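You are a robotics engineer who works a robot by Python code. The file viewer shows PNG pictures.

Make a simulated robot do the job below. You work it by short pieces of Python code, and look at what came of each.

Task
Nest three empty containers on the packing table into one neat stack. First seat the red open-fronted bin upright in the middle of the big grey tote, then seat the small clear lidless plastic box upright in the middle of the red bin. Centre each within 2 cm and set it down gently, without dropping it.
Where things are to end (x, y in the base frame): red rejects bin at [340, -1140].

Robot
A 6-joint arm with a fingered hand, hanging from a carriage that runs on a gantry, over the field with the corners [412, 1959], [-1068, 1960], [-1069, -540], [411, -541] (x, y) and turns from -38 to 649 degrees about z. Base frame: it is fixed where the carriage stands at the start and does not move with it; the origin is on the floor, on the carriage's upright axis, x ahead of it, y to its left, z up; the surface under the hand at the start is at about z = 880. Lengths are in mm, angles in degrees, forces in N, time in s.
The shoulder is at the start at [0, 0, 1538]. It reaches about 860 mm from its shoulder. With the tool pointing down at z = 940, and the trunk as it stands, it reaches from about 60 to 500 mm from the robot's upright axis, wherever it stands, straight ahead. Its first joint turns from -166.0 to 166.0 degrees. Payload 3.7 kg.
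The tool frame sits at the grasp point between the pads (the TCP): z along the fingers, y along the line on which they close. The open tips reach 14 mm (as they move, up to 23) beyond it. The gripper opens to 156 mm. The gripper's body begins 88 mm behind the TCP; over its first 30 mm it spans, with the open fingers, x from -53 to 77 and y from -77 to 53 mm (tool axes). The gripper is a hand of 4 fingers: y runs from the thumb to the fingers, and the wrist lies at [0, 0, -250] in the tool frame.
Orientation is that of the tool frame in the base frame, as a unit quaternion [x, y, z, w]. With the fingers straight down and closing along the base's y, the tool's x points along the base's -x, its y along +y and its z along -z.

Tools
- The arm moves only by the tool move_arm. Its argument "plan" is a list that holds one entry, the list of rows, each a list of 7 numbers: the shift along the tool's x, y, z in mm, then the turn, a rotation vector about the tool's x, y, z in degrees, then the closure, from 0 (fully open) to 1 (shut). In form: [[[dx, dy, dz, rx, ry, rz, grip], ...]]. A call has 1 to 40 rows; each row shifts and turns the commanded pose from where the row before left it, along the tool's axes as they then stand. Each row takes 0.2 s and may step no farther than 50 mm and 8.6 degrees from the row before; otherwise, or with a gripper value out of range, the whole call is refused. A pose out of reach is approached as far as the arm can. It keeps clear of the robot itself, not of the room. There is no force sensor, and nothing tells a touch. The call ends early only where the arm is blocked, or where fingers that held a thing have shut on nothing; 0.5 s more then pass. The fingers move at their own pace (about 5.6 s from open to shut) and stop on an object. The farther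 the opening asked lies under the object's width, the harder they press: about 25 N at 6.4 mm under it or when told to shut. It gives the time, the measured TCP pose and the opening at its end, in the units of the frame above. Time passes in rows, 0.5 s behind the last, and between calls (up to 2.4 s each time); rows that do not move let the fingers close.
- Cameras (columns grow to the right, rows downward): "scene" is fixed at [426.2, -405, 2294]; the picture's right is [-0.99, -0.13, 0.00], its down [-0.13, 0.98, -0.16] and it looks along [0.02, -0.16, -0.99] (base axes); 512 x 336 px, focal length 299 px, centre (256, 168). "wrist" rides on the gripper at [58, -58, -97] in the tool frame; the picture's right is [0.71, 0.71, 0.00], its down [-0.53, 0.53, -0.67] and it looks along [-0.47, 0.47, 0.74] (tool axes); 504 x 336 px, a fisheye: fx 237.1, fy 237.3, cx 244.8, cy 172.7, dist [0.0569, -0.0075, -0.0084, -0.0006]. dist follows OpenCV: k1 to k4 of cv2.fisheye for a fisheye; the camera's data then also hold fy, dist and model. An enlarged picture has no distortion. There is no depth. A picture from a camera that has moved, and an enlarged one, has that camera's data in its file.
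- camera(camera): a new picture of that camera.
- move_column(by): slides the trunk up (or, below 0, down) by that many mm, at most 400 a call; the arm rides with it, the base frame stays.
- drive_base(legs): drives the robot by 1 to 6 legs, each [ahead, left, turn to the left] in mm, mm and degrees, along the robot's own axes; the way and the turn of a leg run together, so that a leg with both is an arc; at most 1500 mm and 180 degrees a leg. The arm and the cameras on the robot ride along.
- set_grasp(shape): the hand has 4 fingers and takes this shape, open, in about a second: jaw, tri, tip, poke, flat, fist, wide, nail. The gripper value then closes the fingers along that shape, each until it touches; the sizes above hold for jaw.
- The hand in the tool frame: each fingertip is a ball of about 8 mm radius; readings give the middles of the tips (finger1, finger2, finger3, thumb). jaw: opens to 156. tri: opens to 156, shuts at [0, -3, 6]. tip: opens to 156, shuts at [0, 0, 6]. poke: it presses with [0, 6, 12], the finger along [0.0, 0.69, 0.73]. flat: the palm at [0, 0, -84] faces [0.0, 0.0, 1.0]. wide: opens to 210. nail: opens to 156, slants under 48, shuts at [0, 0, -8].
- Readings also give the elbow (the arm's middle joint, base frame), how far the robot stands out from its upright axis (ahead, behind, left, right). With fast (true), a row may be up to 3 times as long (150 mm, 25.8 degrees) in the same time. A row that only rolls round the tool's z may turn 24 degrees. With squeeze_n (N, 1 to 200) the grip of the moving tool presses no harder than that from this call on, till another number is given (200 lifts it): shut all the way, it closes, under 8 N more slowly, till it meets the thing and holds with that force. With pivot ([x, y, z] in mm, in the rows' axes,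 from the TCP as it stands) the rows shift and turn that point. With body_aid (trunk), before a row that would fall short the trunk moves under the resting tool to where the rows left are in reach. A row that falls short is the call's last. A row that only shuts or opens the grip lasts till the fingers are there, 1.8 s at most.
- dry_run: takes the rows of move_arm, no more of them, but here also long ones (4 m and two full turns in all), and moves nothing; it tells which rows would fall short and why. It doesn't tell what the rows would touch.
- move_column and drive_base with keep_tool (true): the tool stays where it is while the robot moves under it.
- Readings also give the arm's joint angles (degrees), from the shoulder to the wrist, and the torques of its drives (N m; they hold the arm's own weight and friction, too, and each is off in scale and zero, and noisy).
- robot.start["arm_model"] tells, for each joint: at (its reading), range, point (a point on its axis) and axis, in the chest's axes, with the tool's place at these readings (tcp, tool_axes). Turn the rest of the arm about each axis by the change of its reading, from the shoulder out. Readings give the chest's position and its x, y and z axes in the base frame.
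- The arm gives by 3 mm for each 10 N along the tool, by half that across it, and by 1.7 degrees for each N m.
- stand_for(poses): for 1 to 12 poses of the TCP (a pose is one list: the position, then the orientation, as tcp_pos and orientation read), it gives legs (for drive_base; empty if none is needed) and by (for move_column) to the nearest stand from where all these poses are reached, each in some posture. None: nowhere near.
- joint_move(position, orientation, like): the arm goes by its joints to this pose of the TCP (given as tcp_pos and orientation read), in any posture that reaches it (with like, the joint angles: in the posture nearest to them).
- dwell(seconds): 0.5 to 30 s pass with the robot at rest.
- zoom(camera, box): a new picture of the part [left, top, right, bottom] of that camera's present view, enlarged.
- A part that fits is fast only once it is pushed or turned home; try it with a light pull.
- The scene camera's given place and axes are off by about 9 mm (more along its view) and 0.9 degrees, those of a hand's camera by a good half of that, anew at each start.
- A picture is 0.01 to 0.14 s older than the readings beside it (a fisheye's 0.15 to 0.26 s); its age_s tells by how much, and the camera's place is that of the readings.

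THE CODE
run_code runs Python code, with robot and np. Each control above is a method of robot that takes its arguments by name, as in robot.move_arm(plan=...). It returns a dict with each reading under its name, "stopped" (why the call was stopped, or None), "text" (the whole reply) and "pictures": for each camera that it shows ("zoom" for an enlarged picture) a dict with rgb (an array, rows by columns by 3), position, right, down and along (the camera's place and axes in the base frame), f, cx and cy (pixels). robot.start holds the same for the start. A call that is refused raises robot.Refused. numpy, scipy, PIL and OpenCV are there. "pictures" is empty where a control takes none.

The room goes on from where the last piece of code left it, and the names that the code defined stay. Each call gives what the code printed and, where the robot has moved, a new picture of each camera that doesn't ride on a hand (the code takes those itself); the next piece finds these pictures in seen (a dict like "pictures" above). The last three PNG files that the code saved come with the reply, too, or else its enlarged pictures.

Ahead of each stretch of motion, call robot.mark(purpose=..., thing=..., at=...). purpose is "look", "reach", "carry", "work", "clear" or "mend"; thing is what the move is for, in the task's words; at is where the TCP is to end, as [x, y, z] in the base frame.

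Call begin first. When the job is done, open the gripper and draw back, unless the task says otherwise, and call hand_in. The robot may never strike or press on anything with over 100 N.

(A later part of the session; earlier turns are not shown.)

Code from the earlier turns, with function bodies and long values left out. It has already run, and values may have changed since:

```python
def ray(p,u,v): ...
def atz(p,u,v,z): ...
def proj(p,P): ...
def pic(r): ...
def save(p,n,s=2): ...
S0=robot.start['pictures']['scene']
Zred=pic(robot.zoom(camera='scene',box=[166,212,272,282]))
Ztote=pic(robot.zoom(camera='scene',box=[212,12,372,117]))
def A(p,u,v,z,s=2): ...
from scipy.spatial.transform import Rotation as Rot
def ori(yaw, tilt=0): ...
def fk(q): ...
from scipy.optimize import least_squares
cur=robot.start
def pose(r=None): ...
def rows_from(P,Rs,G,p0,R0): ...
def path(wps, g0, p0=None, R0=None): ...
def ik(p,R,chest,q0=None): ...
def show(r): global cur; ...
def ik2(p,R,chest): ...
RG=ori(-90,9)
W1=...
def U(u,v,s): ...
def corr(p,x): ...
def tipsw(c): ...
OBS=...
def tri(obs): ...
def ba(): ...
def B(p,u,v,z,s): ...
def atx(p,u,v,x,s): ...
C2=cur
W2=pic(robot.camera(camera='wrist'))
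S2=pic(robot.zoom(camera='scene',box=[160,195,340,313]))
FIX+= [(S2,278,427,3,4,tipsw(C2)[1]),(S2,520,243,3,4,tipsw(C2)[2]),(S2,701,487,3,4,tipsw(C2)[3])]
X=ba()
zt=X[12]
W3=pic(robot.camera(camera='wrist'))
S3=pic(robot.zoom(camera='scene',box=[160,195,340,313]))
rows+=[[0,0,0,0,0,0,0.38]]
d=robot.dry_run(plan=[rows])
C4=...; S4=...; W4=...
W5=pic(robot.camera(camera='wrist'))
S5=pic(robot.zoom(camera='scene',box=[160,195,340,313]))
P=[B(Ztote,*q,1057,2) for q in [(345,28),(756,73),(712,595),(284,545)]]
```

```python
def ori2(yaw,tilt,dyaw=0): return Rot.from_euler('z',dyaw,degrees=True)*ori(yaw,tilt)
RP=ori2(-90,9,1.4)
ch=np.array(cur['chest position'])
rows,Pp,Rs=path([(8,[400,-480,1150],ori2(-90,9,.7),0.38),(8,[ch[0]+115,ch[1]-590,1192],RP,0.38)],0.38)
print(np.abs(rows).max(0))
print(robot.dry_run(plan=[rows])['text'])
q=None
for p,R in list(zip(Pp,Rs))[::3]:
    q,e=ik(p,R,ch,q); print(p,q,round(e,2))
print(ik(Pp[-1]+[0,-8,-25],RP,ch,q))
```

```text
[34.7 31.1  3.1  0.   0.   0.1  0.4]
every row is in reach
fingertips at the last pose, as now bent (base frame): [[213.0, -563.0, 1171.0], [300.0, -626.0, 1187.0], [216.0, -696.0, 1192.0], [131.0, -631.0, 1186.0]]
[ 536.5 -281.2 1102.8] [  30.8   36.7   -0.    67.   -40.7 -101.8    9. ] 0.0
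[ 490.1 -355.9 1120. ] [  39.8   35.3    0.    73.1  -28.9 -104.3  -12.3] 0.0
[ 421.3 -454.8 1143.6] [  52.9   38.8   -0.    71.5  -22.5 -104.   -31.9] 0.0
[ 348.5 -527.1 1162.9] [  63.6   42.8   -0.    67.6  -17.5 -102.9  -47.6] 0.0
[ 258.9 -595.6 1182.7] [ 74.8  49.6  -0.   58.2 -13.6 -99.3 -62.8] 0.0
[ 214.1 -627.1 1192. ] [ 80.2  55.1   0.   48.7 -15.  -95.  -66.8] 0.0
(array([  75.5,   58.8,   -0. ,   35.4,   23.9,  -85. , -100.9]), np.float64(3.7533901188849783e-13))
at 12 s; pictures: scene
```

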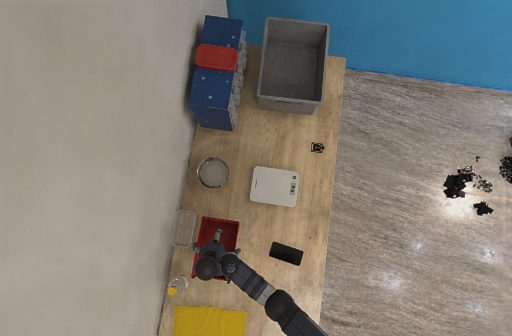

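```python
rows,Pp,Rs=path([(8,[390,-490,1160],ori2(-90,9,.7),0.38),(9,[ch[0]+80,ch[1]-588,1222],RP,0.38)],0.38)
d=robot.dry_run(plan=[rows]);print(d['text'])
q=None
for p,R in list(zip(Pp,Rs))[::4]:
    q,e=ik(p,R,ch,q); print(p,q,round(e,2))
print(ik(Pp[-1]+[0,-5,-15],RP,ch,q))
if 'every row' in d['text']:
    show(robot.move_arm(plan=[rows]))
    C6=cur;W6=pic(robot.camera(camera='wrist'));save(W6,'a',3)
    S6=pic(robot.zoom(camera='scene',box=[225,115,405,233]));save(S6,'b',3)
```

```text
every row is in reach
fingertips at the last pose, as now bent (base frame): [[178.0, -561.0, 1202.0], [265.0, -625.0, 1217.0], [182.0, -694.0, 1222.0], [96.0, -629.0, 1216.0]]
[ 536.1 -281.8 1103. ] [  30.9   36.7    0.    67.1  -40.4 -101.9    8.6] 0.0
[ 461.9 -399.2 1133.1] [  45.3   36.3    0.    73.9  -24.8 -105.1  -22.1] 0.0
[ 366.3 -509.9 1167.7] [  60.8   41.9    0.    70.6  -16.6 -105.2  -45.8] 0.0
[ 246.5 -587.9 1203.2] [  75.1   48.     0.    65.9   -8.1 -105.3  -68.7] 0.0
[ 179.1 -625.1 1222. ] [  82.4   53.9    0.    57.7   -4.4 -102.6  -79.5] 0.0
(array([ 82.7,  54.3,  -0. ,  53.4,  -6. , -98.8, -78.2]), np.float64(1.7532489294868068e-12))
stopped None
t 15.4
tcp_pos [180.9, -626.2, 1220.3]
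orientation [0.695, 0.714, -0.053, 0.056]
gripper_width 132.5
fingertips [[66.7, 0.6, 8.8], [0.1, 83.9, 4.2], [-67.3, -0.1, 9.8], [-0.6, -84.1, 3.8]]
joint angles [82.2, 53.9, 0.0, 57.3, -4.2, -102.4, -79.7]
joint torques [0.31, 21.51, -0.23, 6.99, -0.11, 0.25, -0.07]
robot x, y, heading [97.6, -37.4, -0.1]
chest position [99.2, -37.0, 1576.4]
at 15 s; pictures: scene, a.png, b.png
```

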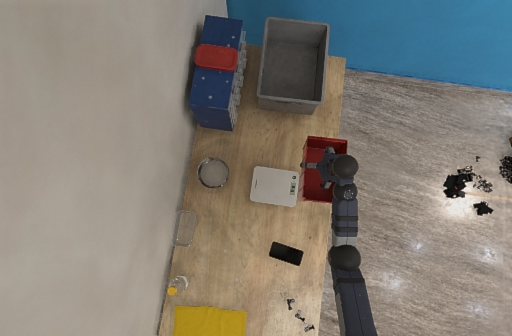

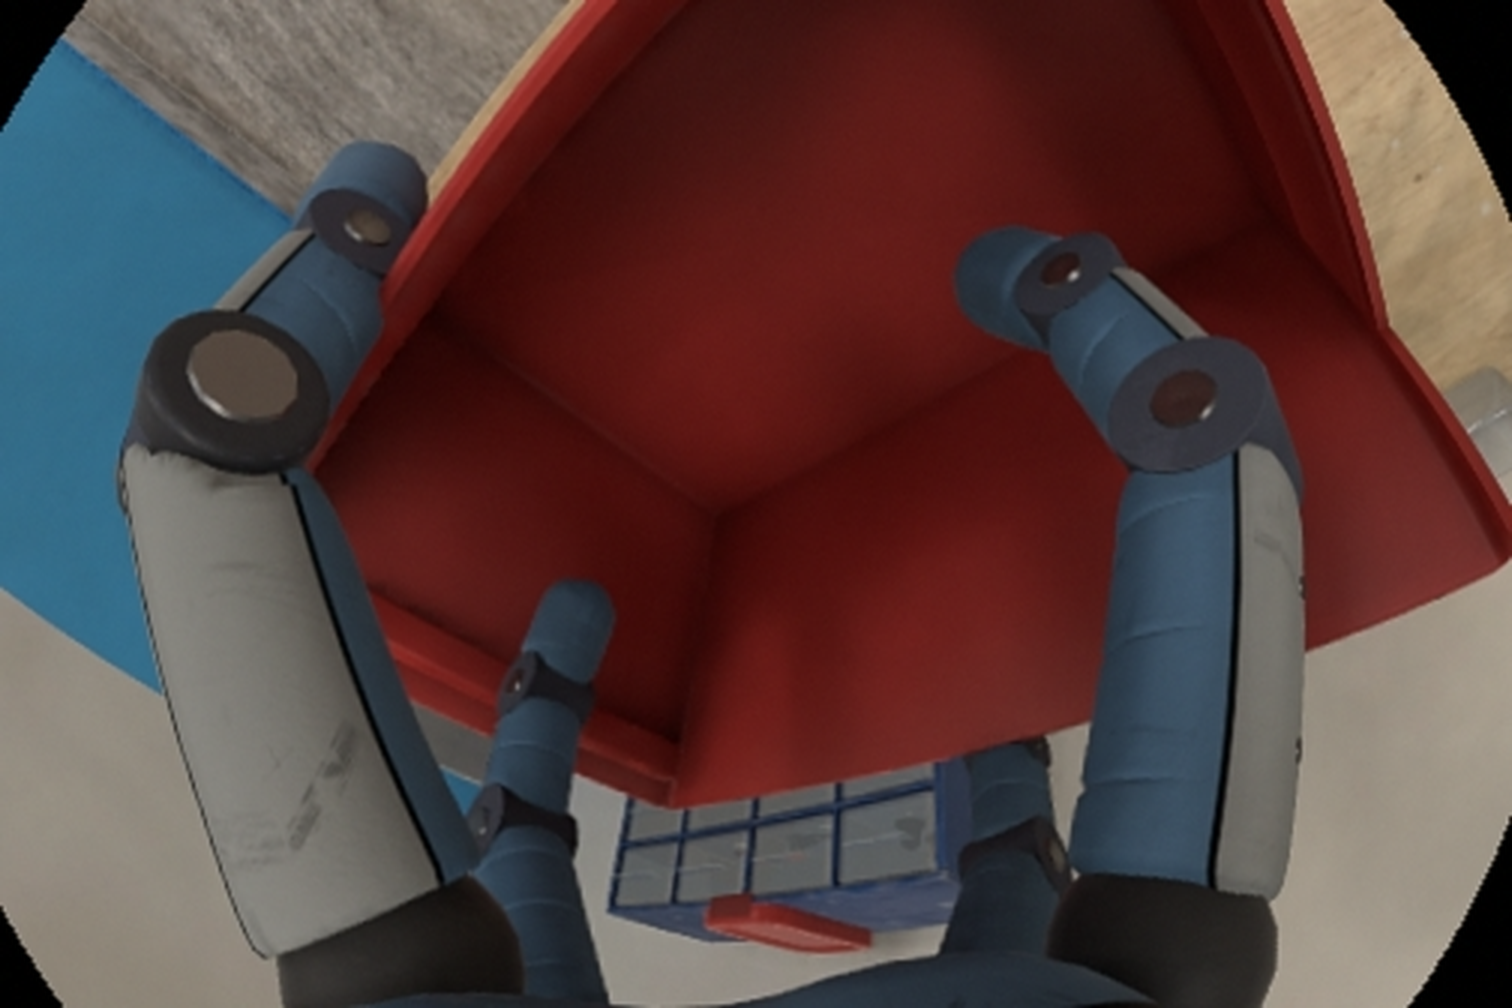

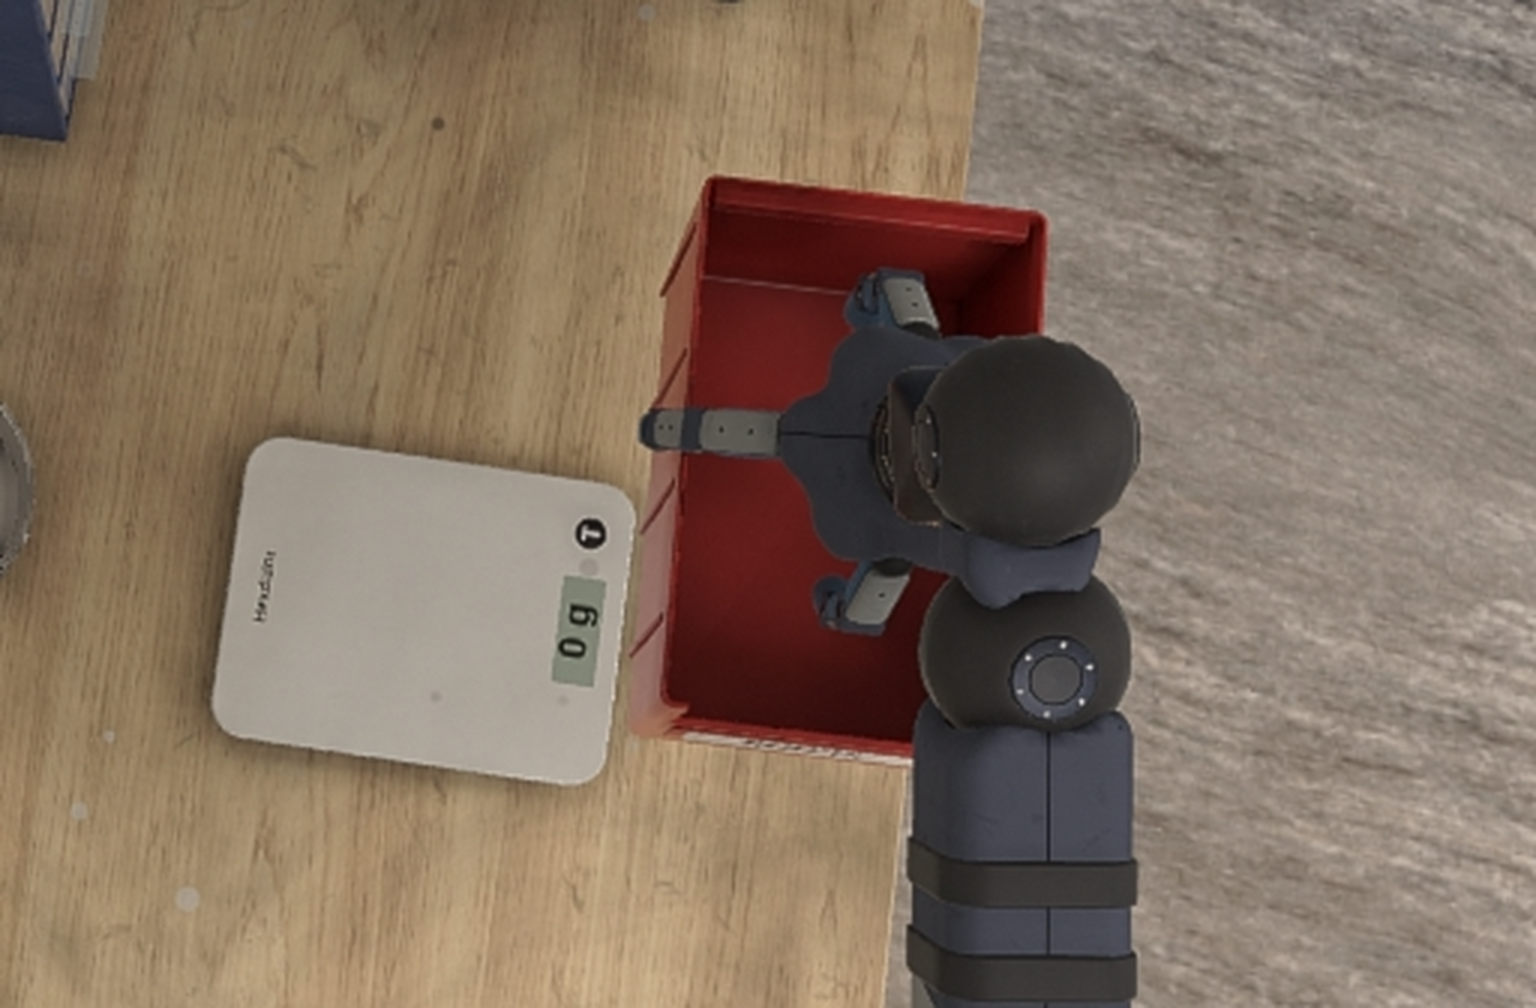

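```python
show(robot.drive_base(legs=[[153,-502,0]]))
C7=cur;W7=pic(robot.camera(camera='wrist'));save(W7,'a',3)
S7=pic(robot.zoom(camera='scene',box=[212,0,372,105]));save(S7,'b',3)
```

```text
stopped None
t 19.1
tcp_pos [328.2, -1128.2, 1220.4]
orientation [0.696, 0.714, -0.054, 0.057]
gripper_width 126.8
fingertips [[57.2, -0.2, 9.3], [0.1, 82.7, 3.4], [-56.3, -0.1, 9.6], [0.2, -82.8, 4.1]]
joint angles [82.2, 54.0, 0.0, 57.3, -4.2, -102.4, -79.6]
joint torques [0.55, 20.45, -0.36, 6.42, -0.14, 0.22, -0.09]
robot x, y, heading [246.4, -544.6, 0.1]
chest position [245.9, -540.5, 1576.9]
at 19 s; pictures: scene, a.png, b.png
```

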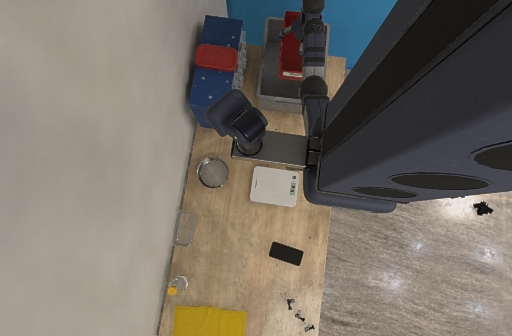

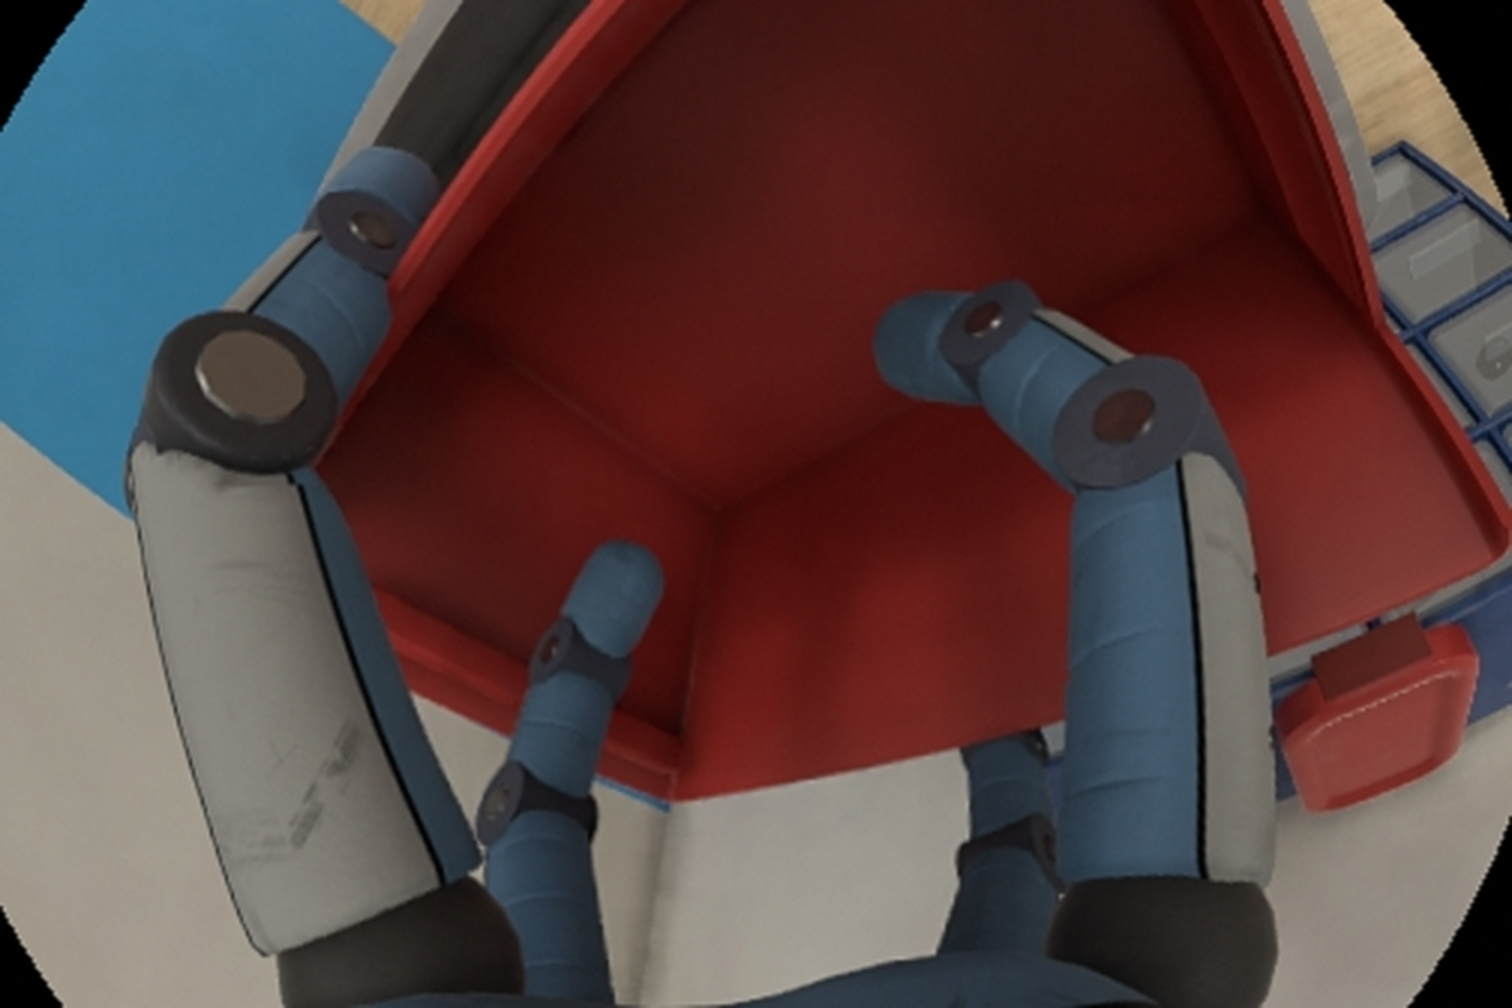

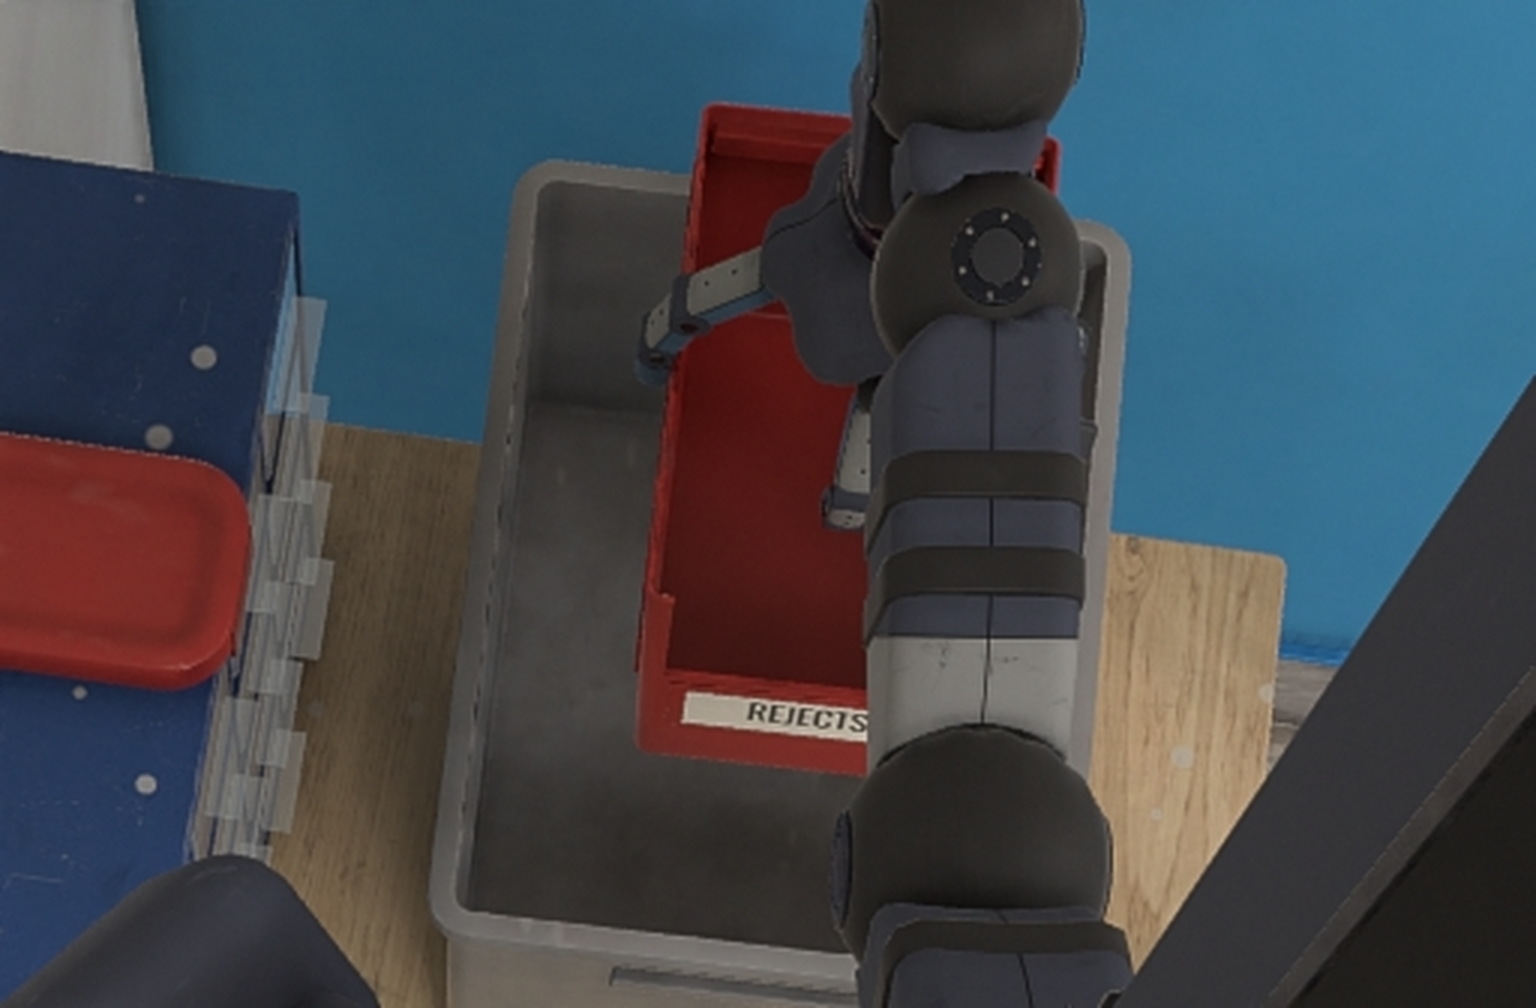

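```python
print(cur['stands out'],cur['elbow'])
print('bin',B(S7,703,101,1238,3),B(S7,1064,139,1238,3),B(S7,645,597,1247,3),'bottom',B(S7,637,751,1126,3))
print('finger2 tip',tipsw(C7)[1],B(S7,652,368,tipsw(C7)[1][2],3))
print('tote outer rim from wrist',B(W7,428,0,1057,3),B(W7,335,160,1057,3),B(W7,1312,0,1057,3),B(W7,1365,145,1057,3),'table end',B(W7,345,3,zt,3),B(W7,394,43,zt,3))
print('table end scene',B(Ztote,742,279,zt,2),B(Ztote,856,295,zt,2),B(Ztote,218,207,zt,2))
print('cab foot',B(W7,1403,139,zt,3),B(S6,66,140,zt,3))
# bin pose in hand: fit known corners
def fitbin(obs,c):
    p,R=pose(c)
    def f(x):
        Rb=Rot.from_rotvec(x[3:],degrees=True)
        r=[(proj(corr(q,X),x[:3]+Rb.apply(P))[0]-U(u,v,s))*s/3 for q,u,v,s,P in obs]
        return np.concatenate(r+[x[3:]/10])
    s=least_squares(f,np.r_[p-[0,0,98],0,0,0]);print('bin floor centre,rot',s.x,'res',np.abs(s.fun).max());return s.x
cBF=[72.5,-115.5,121];cBN=[-72.5,-115.5,121];cFF=[72.5,115.5,121];cFl=[69,-112,2];cFb=[70,114,0]
fitbin([(W4,660,829,3,cBF),(W4,703,530,3,cFl),(W4,1505,535,3,cFF),(S4,397,183,3,cBF),(S4,686,224,3,cBN),(S4,318,659,3,cFF)],C4)
fitbin([(W7,672,802,3,cBF),(W7,718,508,3,cFl),(W7,1510,553,3,cFF),(S7,705,104,3,cBF),(S7,1061,141,3,cBN),(S7,647,596,3,cFF),(S7,639,749,3,cFb)],C7)
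```

```text
[292.0, 94.0, 94.0, 661.0] [284.2, -832.4, 1405.2]
bin [  401.8 -1226.6  1238. ] [  252.2 -1231.   1238. ] [ 398.8 -998.6 1247. ] bottom [ 390.7 -994.7 1126. ]
finger2 tip [  410.9 -1126.5  1217.2] [  407.7 -1117.4  1217.2]
tote outer rim from wrist [  188.6 -1171.6  1057. ] [  190.5 -1252.1  1057. ] [ 378.7 -933.9 1057. ] [ 441.6 -934.1 1057. ] table end [   89.4 -1285.8   883.1] [  132.8 -1286.8   883.1]
table end scene [  145.9 -1277.8   883.1] [   53.4 -1277.1   883.1] [  572.2 -1279.8   883.1]
cab foot [ 575.2 -815.6  883.1] [ 571.9 -809.6  883.1]
bin floor centre,rot [ 541.1 -271.4  883.1    0.3    0.8   -0.2] res 1.0747935961871065
bin floor centre,rot [  325.1 -1112.9  1118.9     3.5     1.8     0.2] res 4.333000593557983
at 19 s; pictures: none, as the robot has not moved
```

```python
show(robot.move_column(by=-205))
C8=cur;W8=pic(robot.camera(camera='wrist'));save(W8,'a',3)
S8=pic(robot.zoom(camera='scene',box=[212,12,372,117]));save(S8,'b',3)
```

```text
stopped None
t 22.1
tcp_pos [328.4, -1128.4, 1017.0]
orientation [0.696, 0.714, -0.054, 0.057]
gripper_width 136.5
fingertips [[70.8, 0.2, 9.2], [-0.3, 83.7, 5.0], [-71.2, -0.6, 8.9], [0.2, -83.1, 5.0]]
joint angles [82.2, 54.1, 0.0, 57.3, -4.2, -102.5, -79.6]
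joint torques [0.45, 20.66, -0.19, 6.61, -0.14, 0.28, 0.02]
robot x, y, heading [246.5, -544.7, 0.1]
chest position [246.3, -540.1, 1370.9]
at 22 s; pictures: scene, a.png, b.png
```

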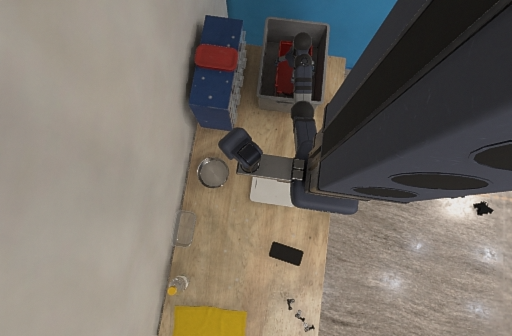

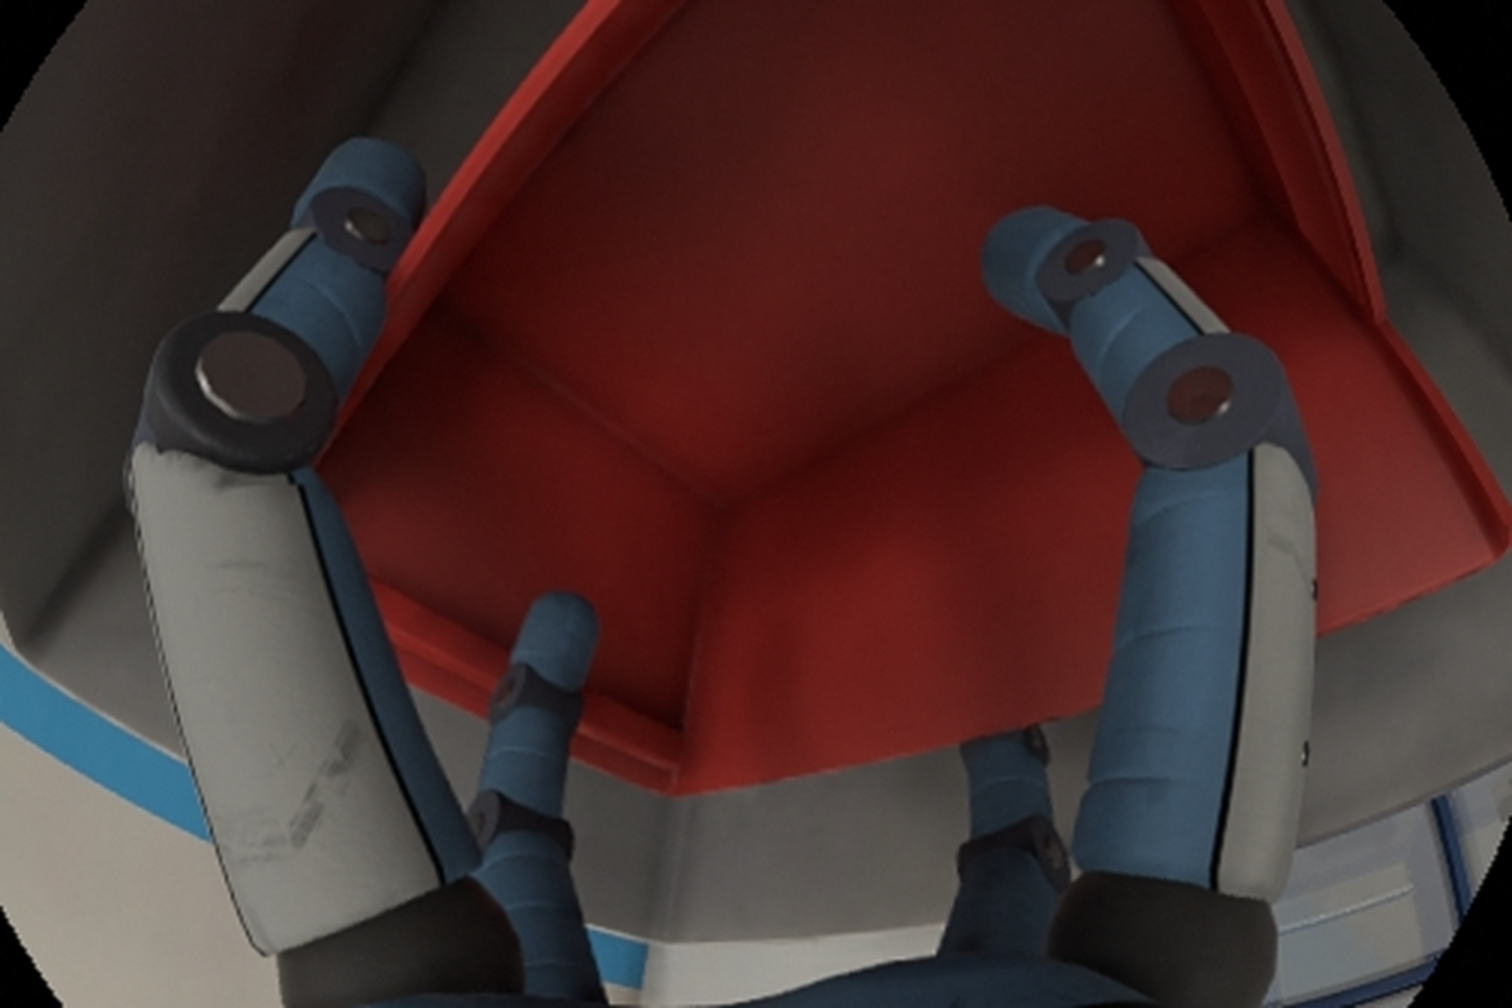

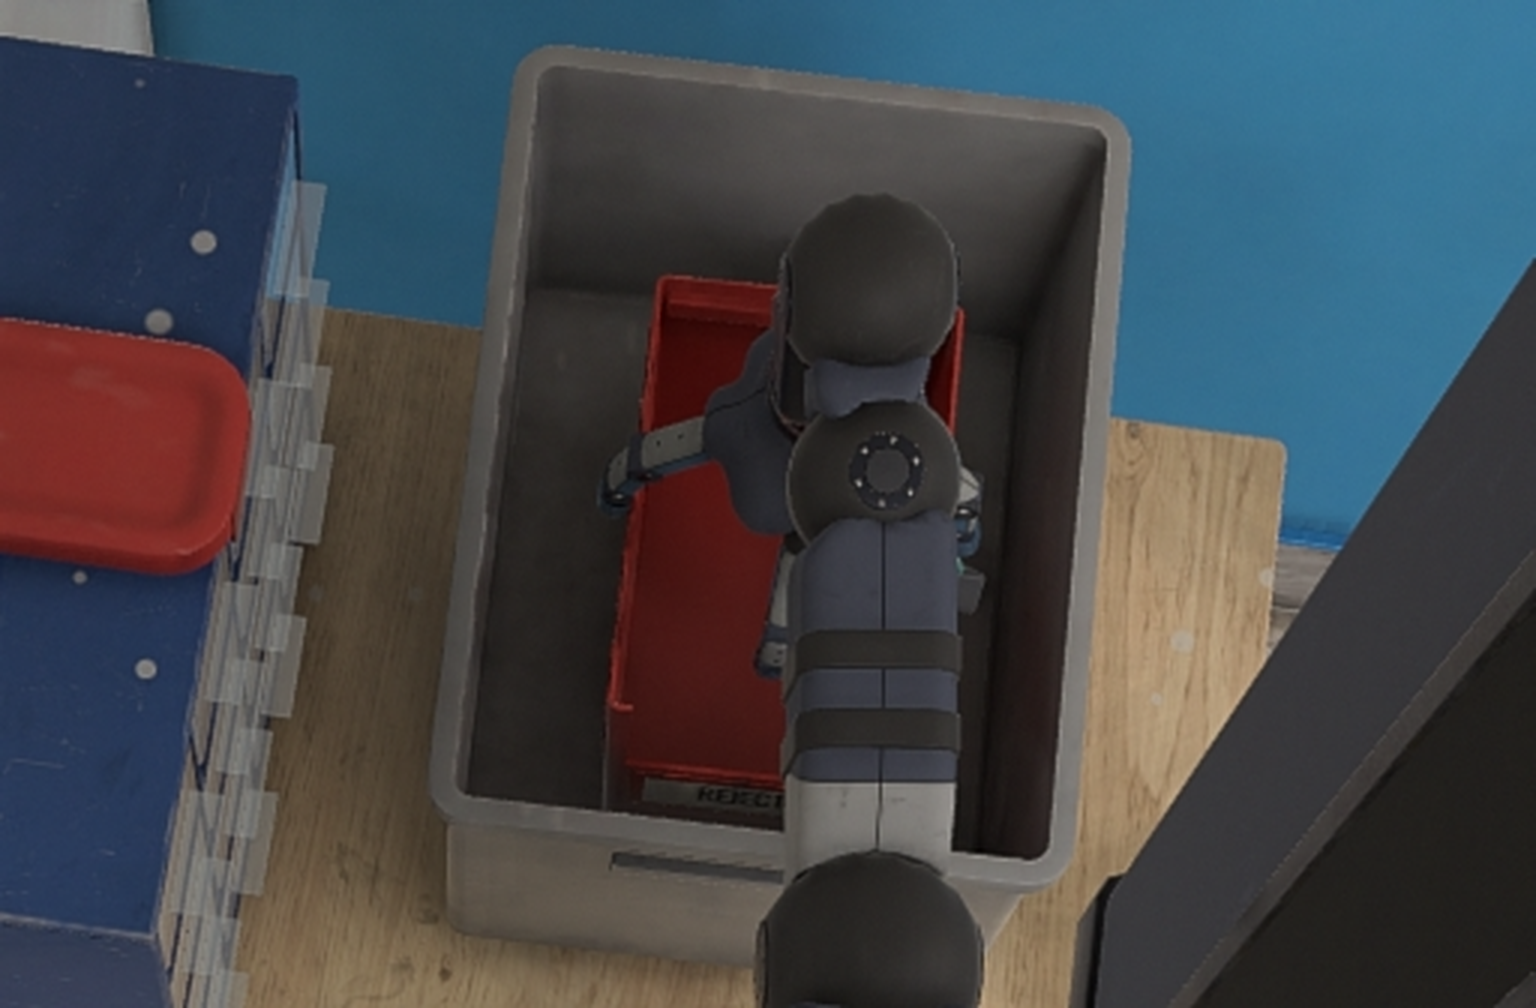

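```python
OBS['tFR']=(0,[(W8,668,940,3,8),(S8,545,68,3,5)])
OBS['tFL']=(0,[(W8,22,655,3,6),(S8,1103,129,3,5)])
OBS['cab2']=(1,[(W7,1403,139,3,3),(S6,66,140,3,4)])
FIX+=[(S7,652,368,3,5,tipsw(C7)[1]),(S8,613,500,3,5,tipsw(C8)[1]),(S8,966,540,3,5,tipsw(C8)[3])]
X=ba();zt=X[12]
for z in (1052,1058):
    P=[B(Ztote,*q,z,2) for q in [(345,28),(756,73),(712,595),(284,545)]];print(P,np.mean(P,0))
print('tote floor',[B(Ztote,*q,zt+4,2) for q in [(354,190),(682,224),(652,566)]],[B(Ztote,*q,zt,2) for q in [(297,620),(645,660)]],B(W8,1398,255,zt+4,3),B(W8,410,50,zt+4,3))
fitbin([(W4,660,829,3,cBF),(W4,703,530,3,cFl),(W4,1505,535,3,cFF),(S4,397,183,3,cBF),(S4,686,224,3,cBN),(S4,318,659,3,cFF)],C4)
fitbin([(W8,672,797,3,cBF),(W8,720,504,3,cFl),(W8,1510,553,3,cFF),(S8,660,276,3,cBF),(S8,964,311,3,cBN),(S8,612,708,3,cFF)],C8)
```

```text
cost 18.369828175969023 max 2.2753681834450616 [5.81, 3.46, -10.96, 0.61, 0.63, -0.76, -3.97, -0.54, -1.04, 0.13, -0.02, 0.07, 881.72]
s1 [ 219.3 -354.4  881.6]
s2 [ 361.4 -281.4  881.7]
s3 [ 431.3 -317.8  881.8]
s4 [ 443.8 -396.3  881.7]
s5 [ 465.3 -304.6  881.7]
cloth [708.9  22.4 881.9]
rbn [ 469.2 -388.2 1003.6]
rbf [ 615.1 -388.5 1003.9]
cap [ 685.5  -91.8 1096.4]
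tote_rim [ 183.6 -945.1 1056. ]
tote_bot [ 195.8 -957.3  881.8]
floorbf [ 611.  -385.6  882.5]
cab [ 734.7 -815.9  881.7]
tFR [  475.4 -1317.5  1059.9]
tFL [  204.8 -1327.5  1058.8]
cab2 [ 576.1 -813.6  881.7]
[array([  489.9, -1336. ,  1052. ]), array([  188.8, -1344.9,  1052. ]), array([ 179.6, -941.4, 1052. ]), array([ 477.8, -934.4, 1052. ])] [  334.  -1139.2  1052. ]
[array([  489.6, -1331.6,  1058. ]), array([  189.9, -1340.4,  1058. ]), array([ 180.7, -938.8, 1058. ]), array([ 477.6, -931.8, 1058. ])] [  334.4 -1135.6  1058. ]
tote floor [array([  472.2, -1316.1,   885.7]), array([  204.4, -1325.8,   885.7]), array([  196.9, -1030.2,   885.7])] [array([ 466.9, -946.9,  881.7]), array([ 193.4, -954. ,  881.7])] [ 468.2 -950.8  885.7] [  202.7 -1177.5   885.7]
bin floor centre,rot [ 540.9 -271.8  883.6    0.3    1.     0.2] res 1.188053059323181
bin floor centre,rot [  327.3 -1117.6   914.6     3.4     1.6     0.7] res 2.1254189417901443
at 22 s; pictures: none, as the robot has not moved
```

```python
RP2=ori2(-90,12,1.8)
p0,R0=pose()
rows,Pp,Rs=path([(4,p0+[7,-14,-15],RP2,0.38),(5,p0+[7,-14,-28],RP2,0.38)],0.38)
d=robot.dry_run(plan=[rows]);print(d['text'])
print(ik(Pp[-1],RP2,np.array(cur['chest position'])))
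if 'every row' in d['text']:
    show(robot.move_arm(plan=[rows]))
    C9=cur;W9=pic(robot.camera(camera='wrist'));save(W9,'a',3)
    S9=pic(robot.zoom(camera='scene',box=[212,12,372,117]));save(S9,'b',3)
```

```text
every row is in reach
fingertips at the last pose, as now bent (base frame): [[333.0, -1075.0, 966.0], [418.0, -1141.0, 983.0], [337.0, -1215.0, 994.0], [252.0, -1146.0, 983.0]]
(array([ 83.2,  53.8,  -0. ,  51.5, -17.3, -93.5, -67.8]), np.float64(2.19022499408066e-13))
stopped None
t 24.4
tcp_pos [337.0, -1150.0, 990.4]
orientation [0.691, 0.714, -0.071, 0.082]
gripper_width 129.4
fingertips [[60.9, 0.7, 10.0], [0.2, 83.3, 3.9], [-60.8, 1.1, 10.2], [0.2, -83.1, 5.0]]
joint angles [82.9, 54.6, 0.0, 49.8, -13.0, -92.1, -71.9]
joint torques [-1.06, 14.2, -0.41, 3.57, -0.18, 0.23, -0.04]
robot x, y, heading [246.4, -544.7, 0.1]
chest position [246.3, -540.5, 1371.0]
at 24 s; pictures: scene, a.png, b.png
```

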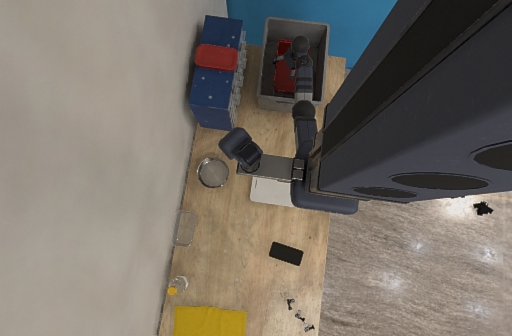

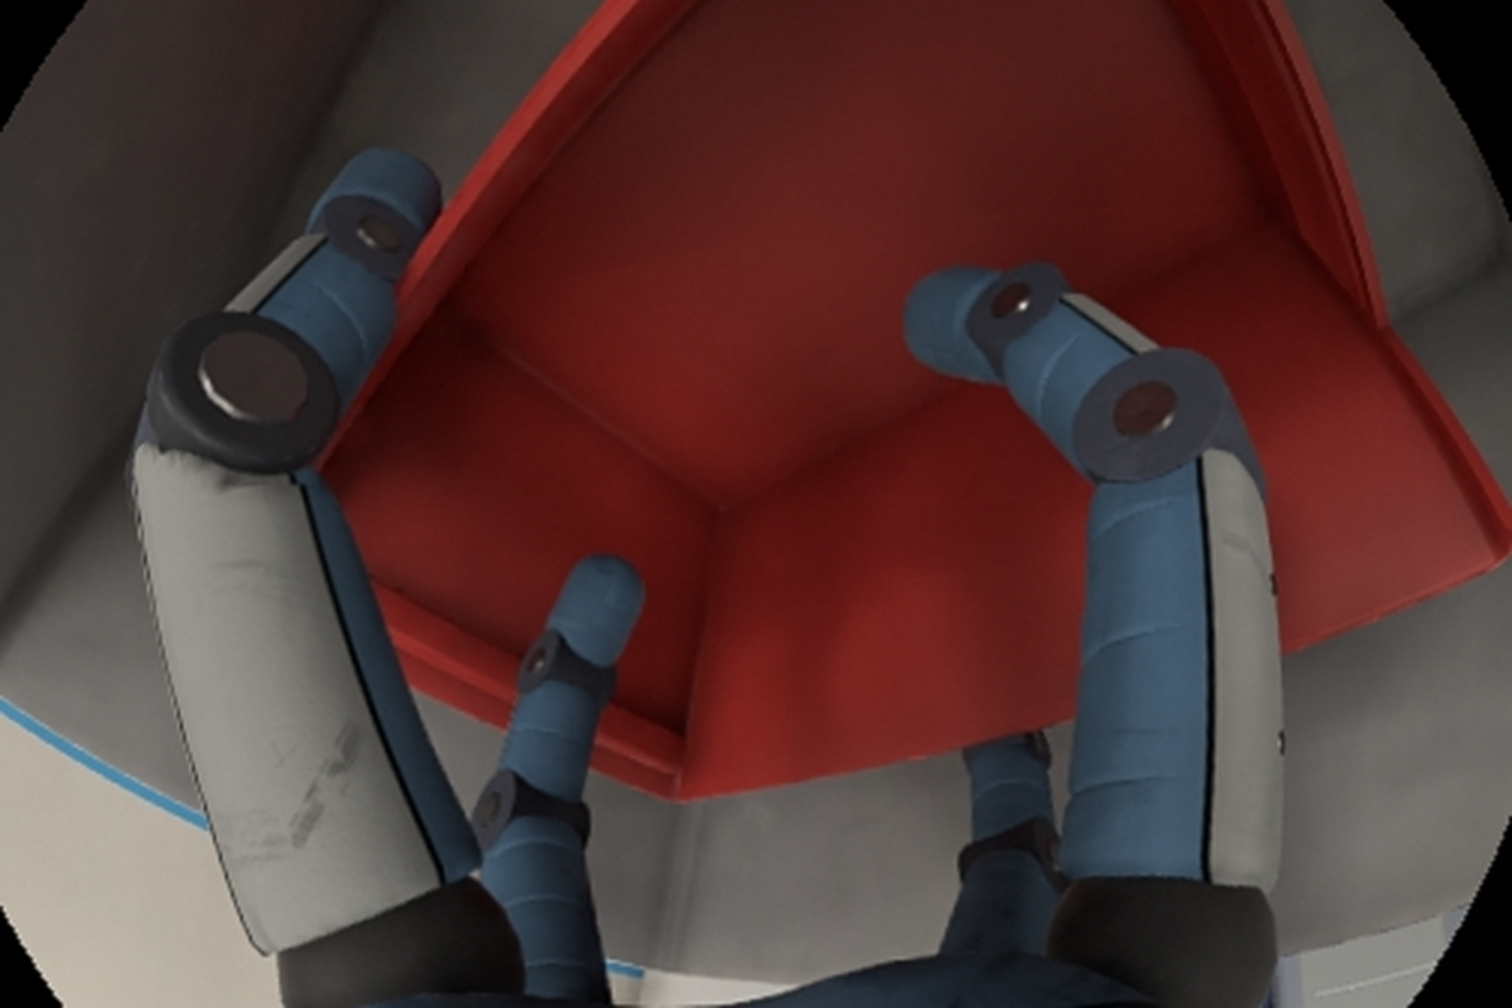

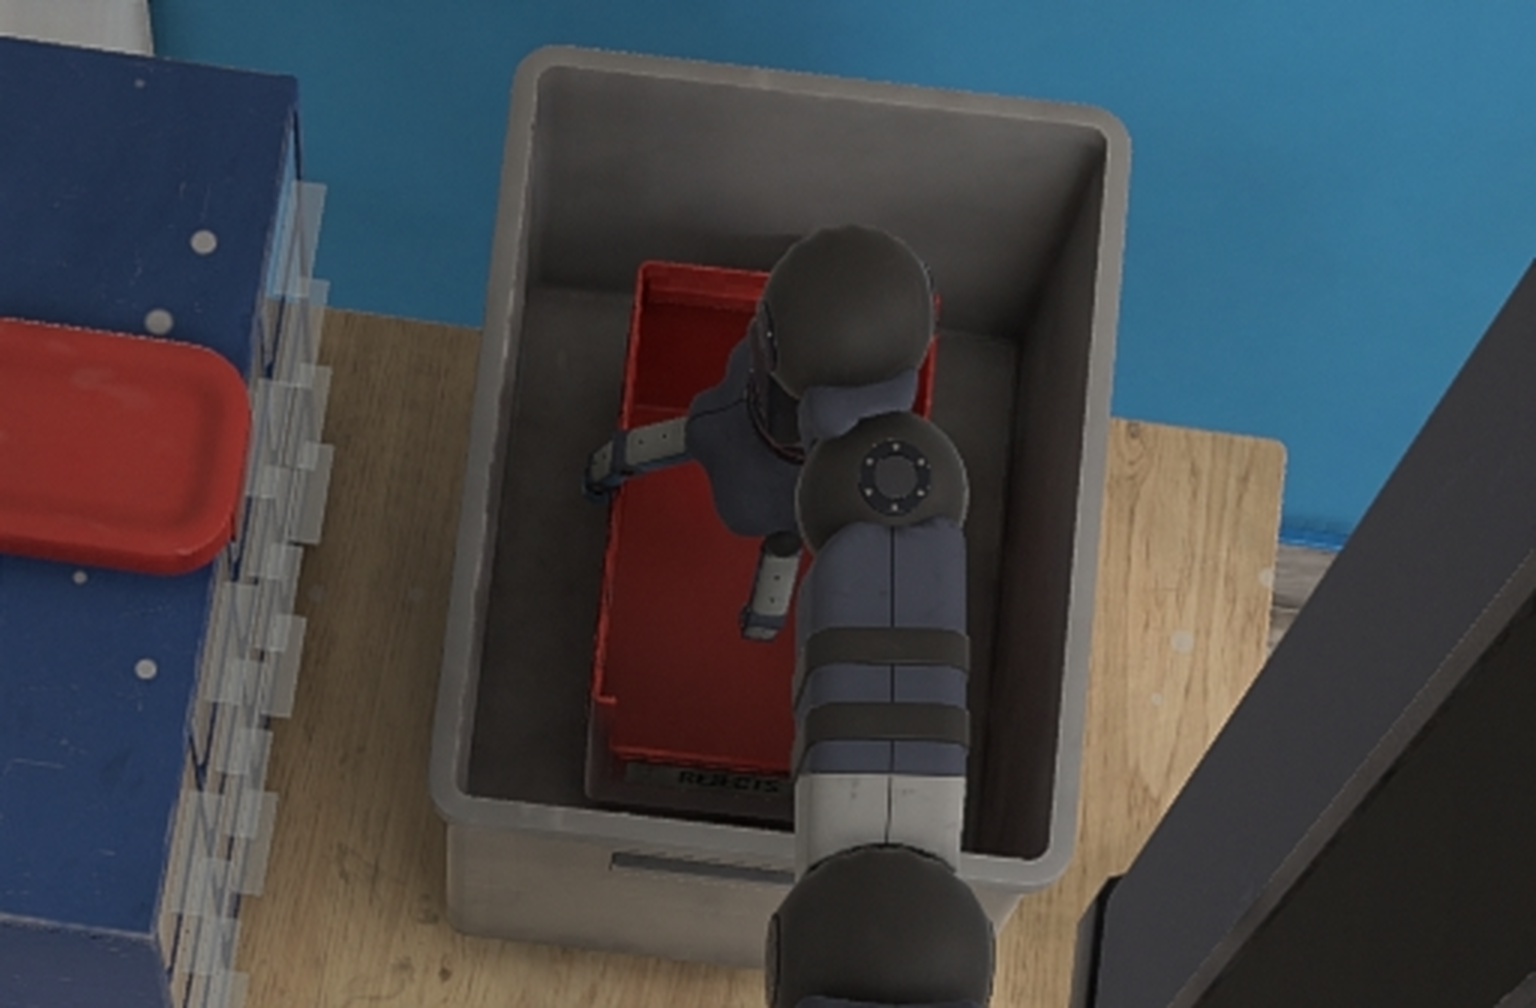

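```python
fitbin([(W9,677,801,3,cBF),(W9,723,509,3,cFl),(W9,1511,557,3,cFF),(S9,642,262,3,cBF),(S9,940,297,3,cBN),(S9,595,700,3,cFF),(S9,586,798,3,cFb)],C9)
print(cur['text'])
```

```text
bin floor centre,rot [  337.8 -1143.3   888.1    -0.1     0.9     1.5] res 2.3951924518155465
t: 24.4
tcp_pos: [337.0, -1150.0, 990.4]
orientation: [0.691, 0.714, -0.071, 0.082]
gripper_width: 129.4
shape: wide
fingertips: [[60.9, 0.7, 10.0], [0.2, 83.3, 3.9], [-60.8, 1.1, 10.2], [0.2, -83.1, 5.0]]
joint angles: [82.9, 54.6, 0.0, 49.8, -13.0, -92.1, -71.9]
joint torques: [-1.06, 14.2, -0.41, 3.57, -0.18, 0.23, -0.04]
elbow: [282.8, -835.9, 1205.4]
joints allow a turn about the tool's z of: [240.0, -120.0]
trunk travel left (down, up): [-438.0, 241.0]
robot x, y, heading: [246.4, -544.7, 0.1]
stands out: [291.0, 94.0, 94.0, 684.0]
chest position: [246.3, -540.5, 1371.0]
chest axes: [[1.0, 0.0, -0.0001], [0.0, 1.0, -0.0002], [0.0001, 0.0002, 1.0]]
at 24 s; pictures: none, as the robot has not moved
```

```python
robot.mark(purpose='clear',thing='red open-fronted bin',at=[340,-1125,1115])
p0,R0=pose()
rows=[[0,0,0,0,0,0,0.23]]
r2,Pp,Rs=path([(2,p0+[0,9,3],RP2,0.19),(3,p0+[0,12,50],RP2,0.19),(4,[340,-1125,1115],ori2(-90,10,1),0.22)],0.2)
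rows+=r2
d=robot.dry_run(plan=[rows]);print(d['text'])
if 'every row' in d['text']:
    show(robot.move_arm(plan=[rows]))
    C10=cur;W10=pic(robot.camera(camera='wrist'));save(W10,'a',3)
    S10=pic(robot.zoom(camera='scene',box=[212,12,372,117]));save(S10,'b',3)
```

```text
would fall short: row 9, 10 (row 9: joint 5 at its end (1 is at the shoulder); short by 5.0 mm and 0.0 degrees; the last pose is in reach with the trunk moved by -50.0 mm; with body_aid the robot looks for a place from which the rows are in reach)
fingertips at the last pose, as now bent (base frame): [[339.0, -1060.0, 1093.0], [424.0, -1118.0, 1108.0], [341.0, -1180.0, 1113.0], [257.0, -1120.0, 1109.0]]
at 24 s; pictures: scene
```

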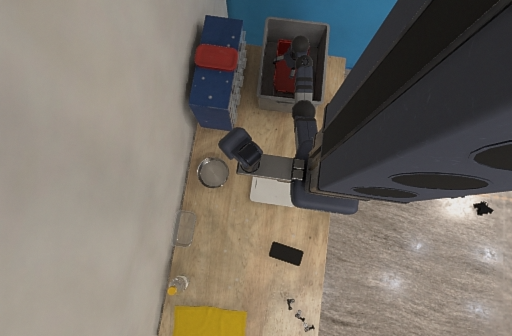

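```python
rows=[[0,0,0,0,0,0,0.23]]
r2,Pp,Rs=path([(2,p0+[0,9,3],RP2,0.19),(3,p0+[0,10,50],RP2,0.19),(4,[340,-1141,1108],ori2(-90,10,1),0.22)],0.2)
rows+=r2
print(ik(Pp[-1],Rs[-1],np.array(cur['chest position'])))
d=robot.dry_run(plan=[rows]);print(d['text'])
if 'every row' in d['text']:
    show(robot.move_arm(plan=[rows]))
    C10=cur;W10=pic(robot.camera(camera='wrist'));save(W10,'a',3)
    S10=pic(robot.zoom(camera='scene',box=[212,12,372,117]));save(S10,'b',3)
```

```text
(array([  81. ,   63.2,   -0. ,   57.6,   -3.9, -110.9,  -78.5]), np.float64(1.1775875193282891e-12))
every row is in reach
fingertips at the last pose, as now bent (base frame): [[339.0, -1076.0, 1086.0], [424.0, -1134.0, 1101.0], [341.0, -1196.0, 1106.0], [257.0, -1137.0, 1102.0]]
stopped None
t 28.1
tcp_pos [341.4, -1135.3, 1105.2]
orientation [0.697, 0.712, -0.064, 0.055]
gripper_width 161.7
fingertips [[89.1, -0.1, 4.3], [0.9, 90.5, 4.1], [-90.1, 0.2, 3.1], [-0.1, -89.3, 3.5]]
joint angles [80.7, 62.1, 0.0, 59.5, -5.6, -112.3, -76.9]
joint torques [-0.44, 19.71, -0.37, 5.28, -0.05, 0.03, -0.02]
robot x, y, heading [246.5, -544.7, 0.1]
chest position [246.4, -540.4, 1370.9]
at 28 s; pictures: scene, a.png, b.png
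```

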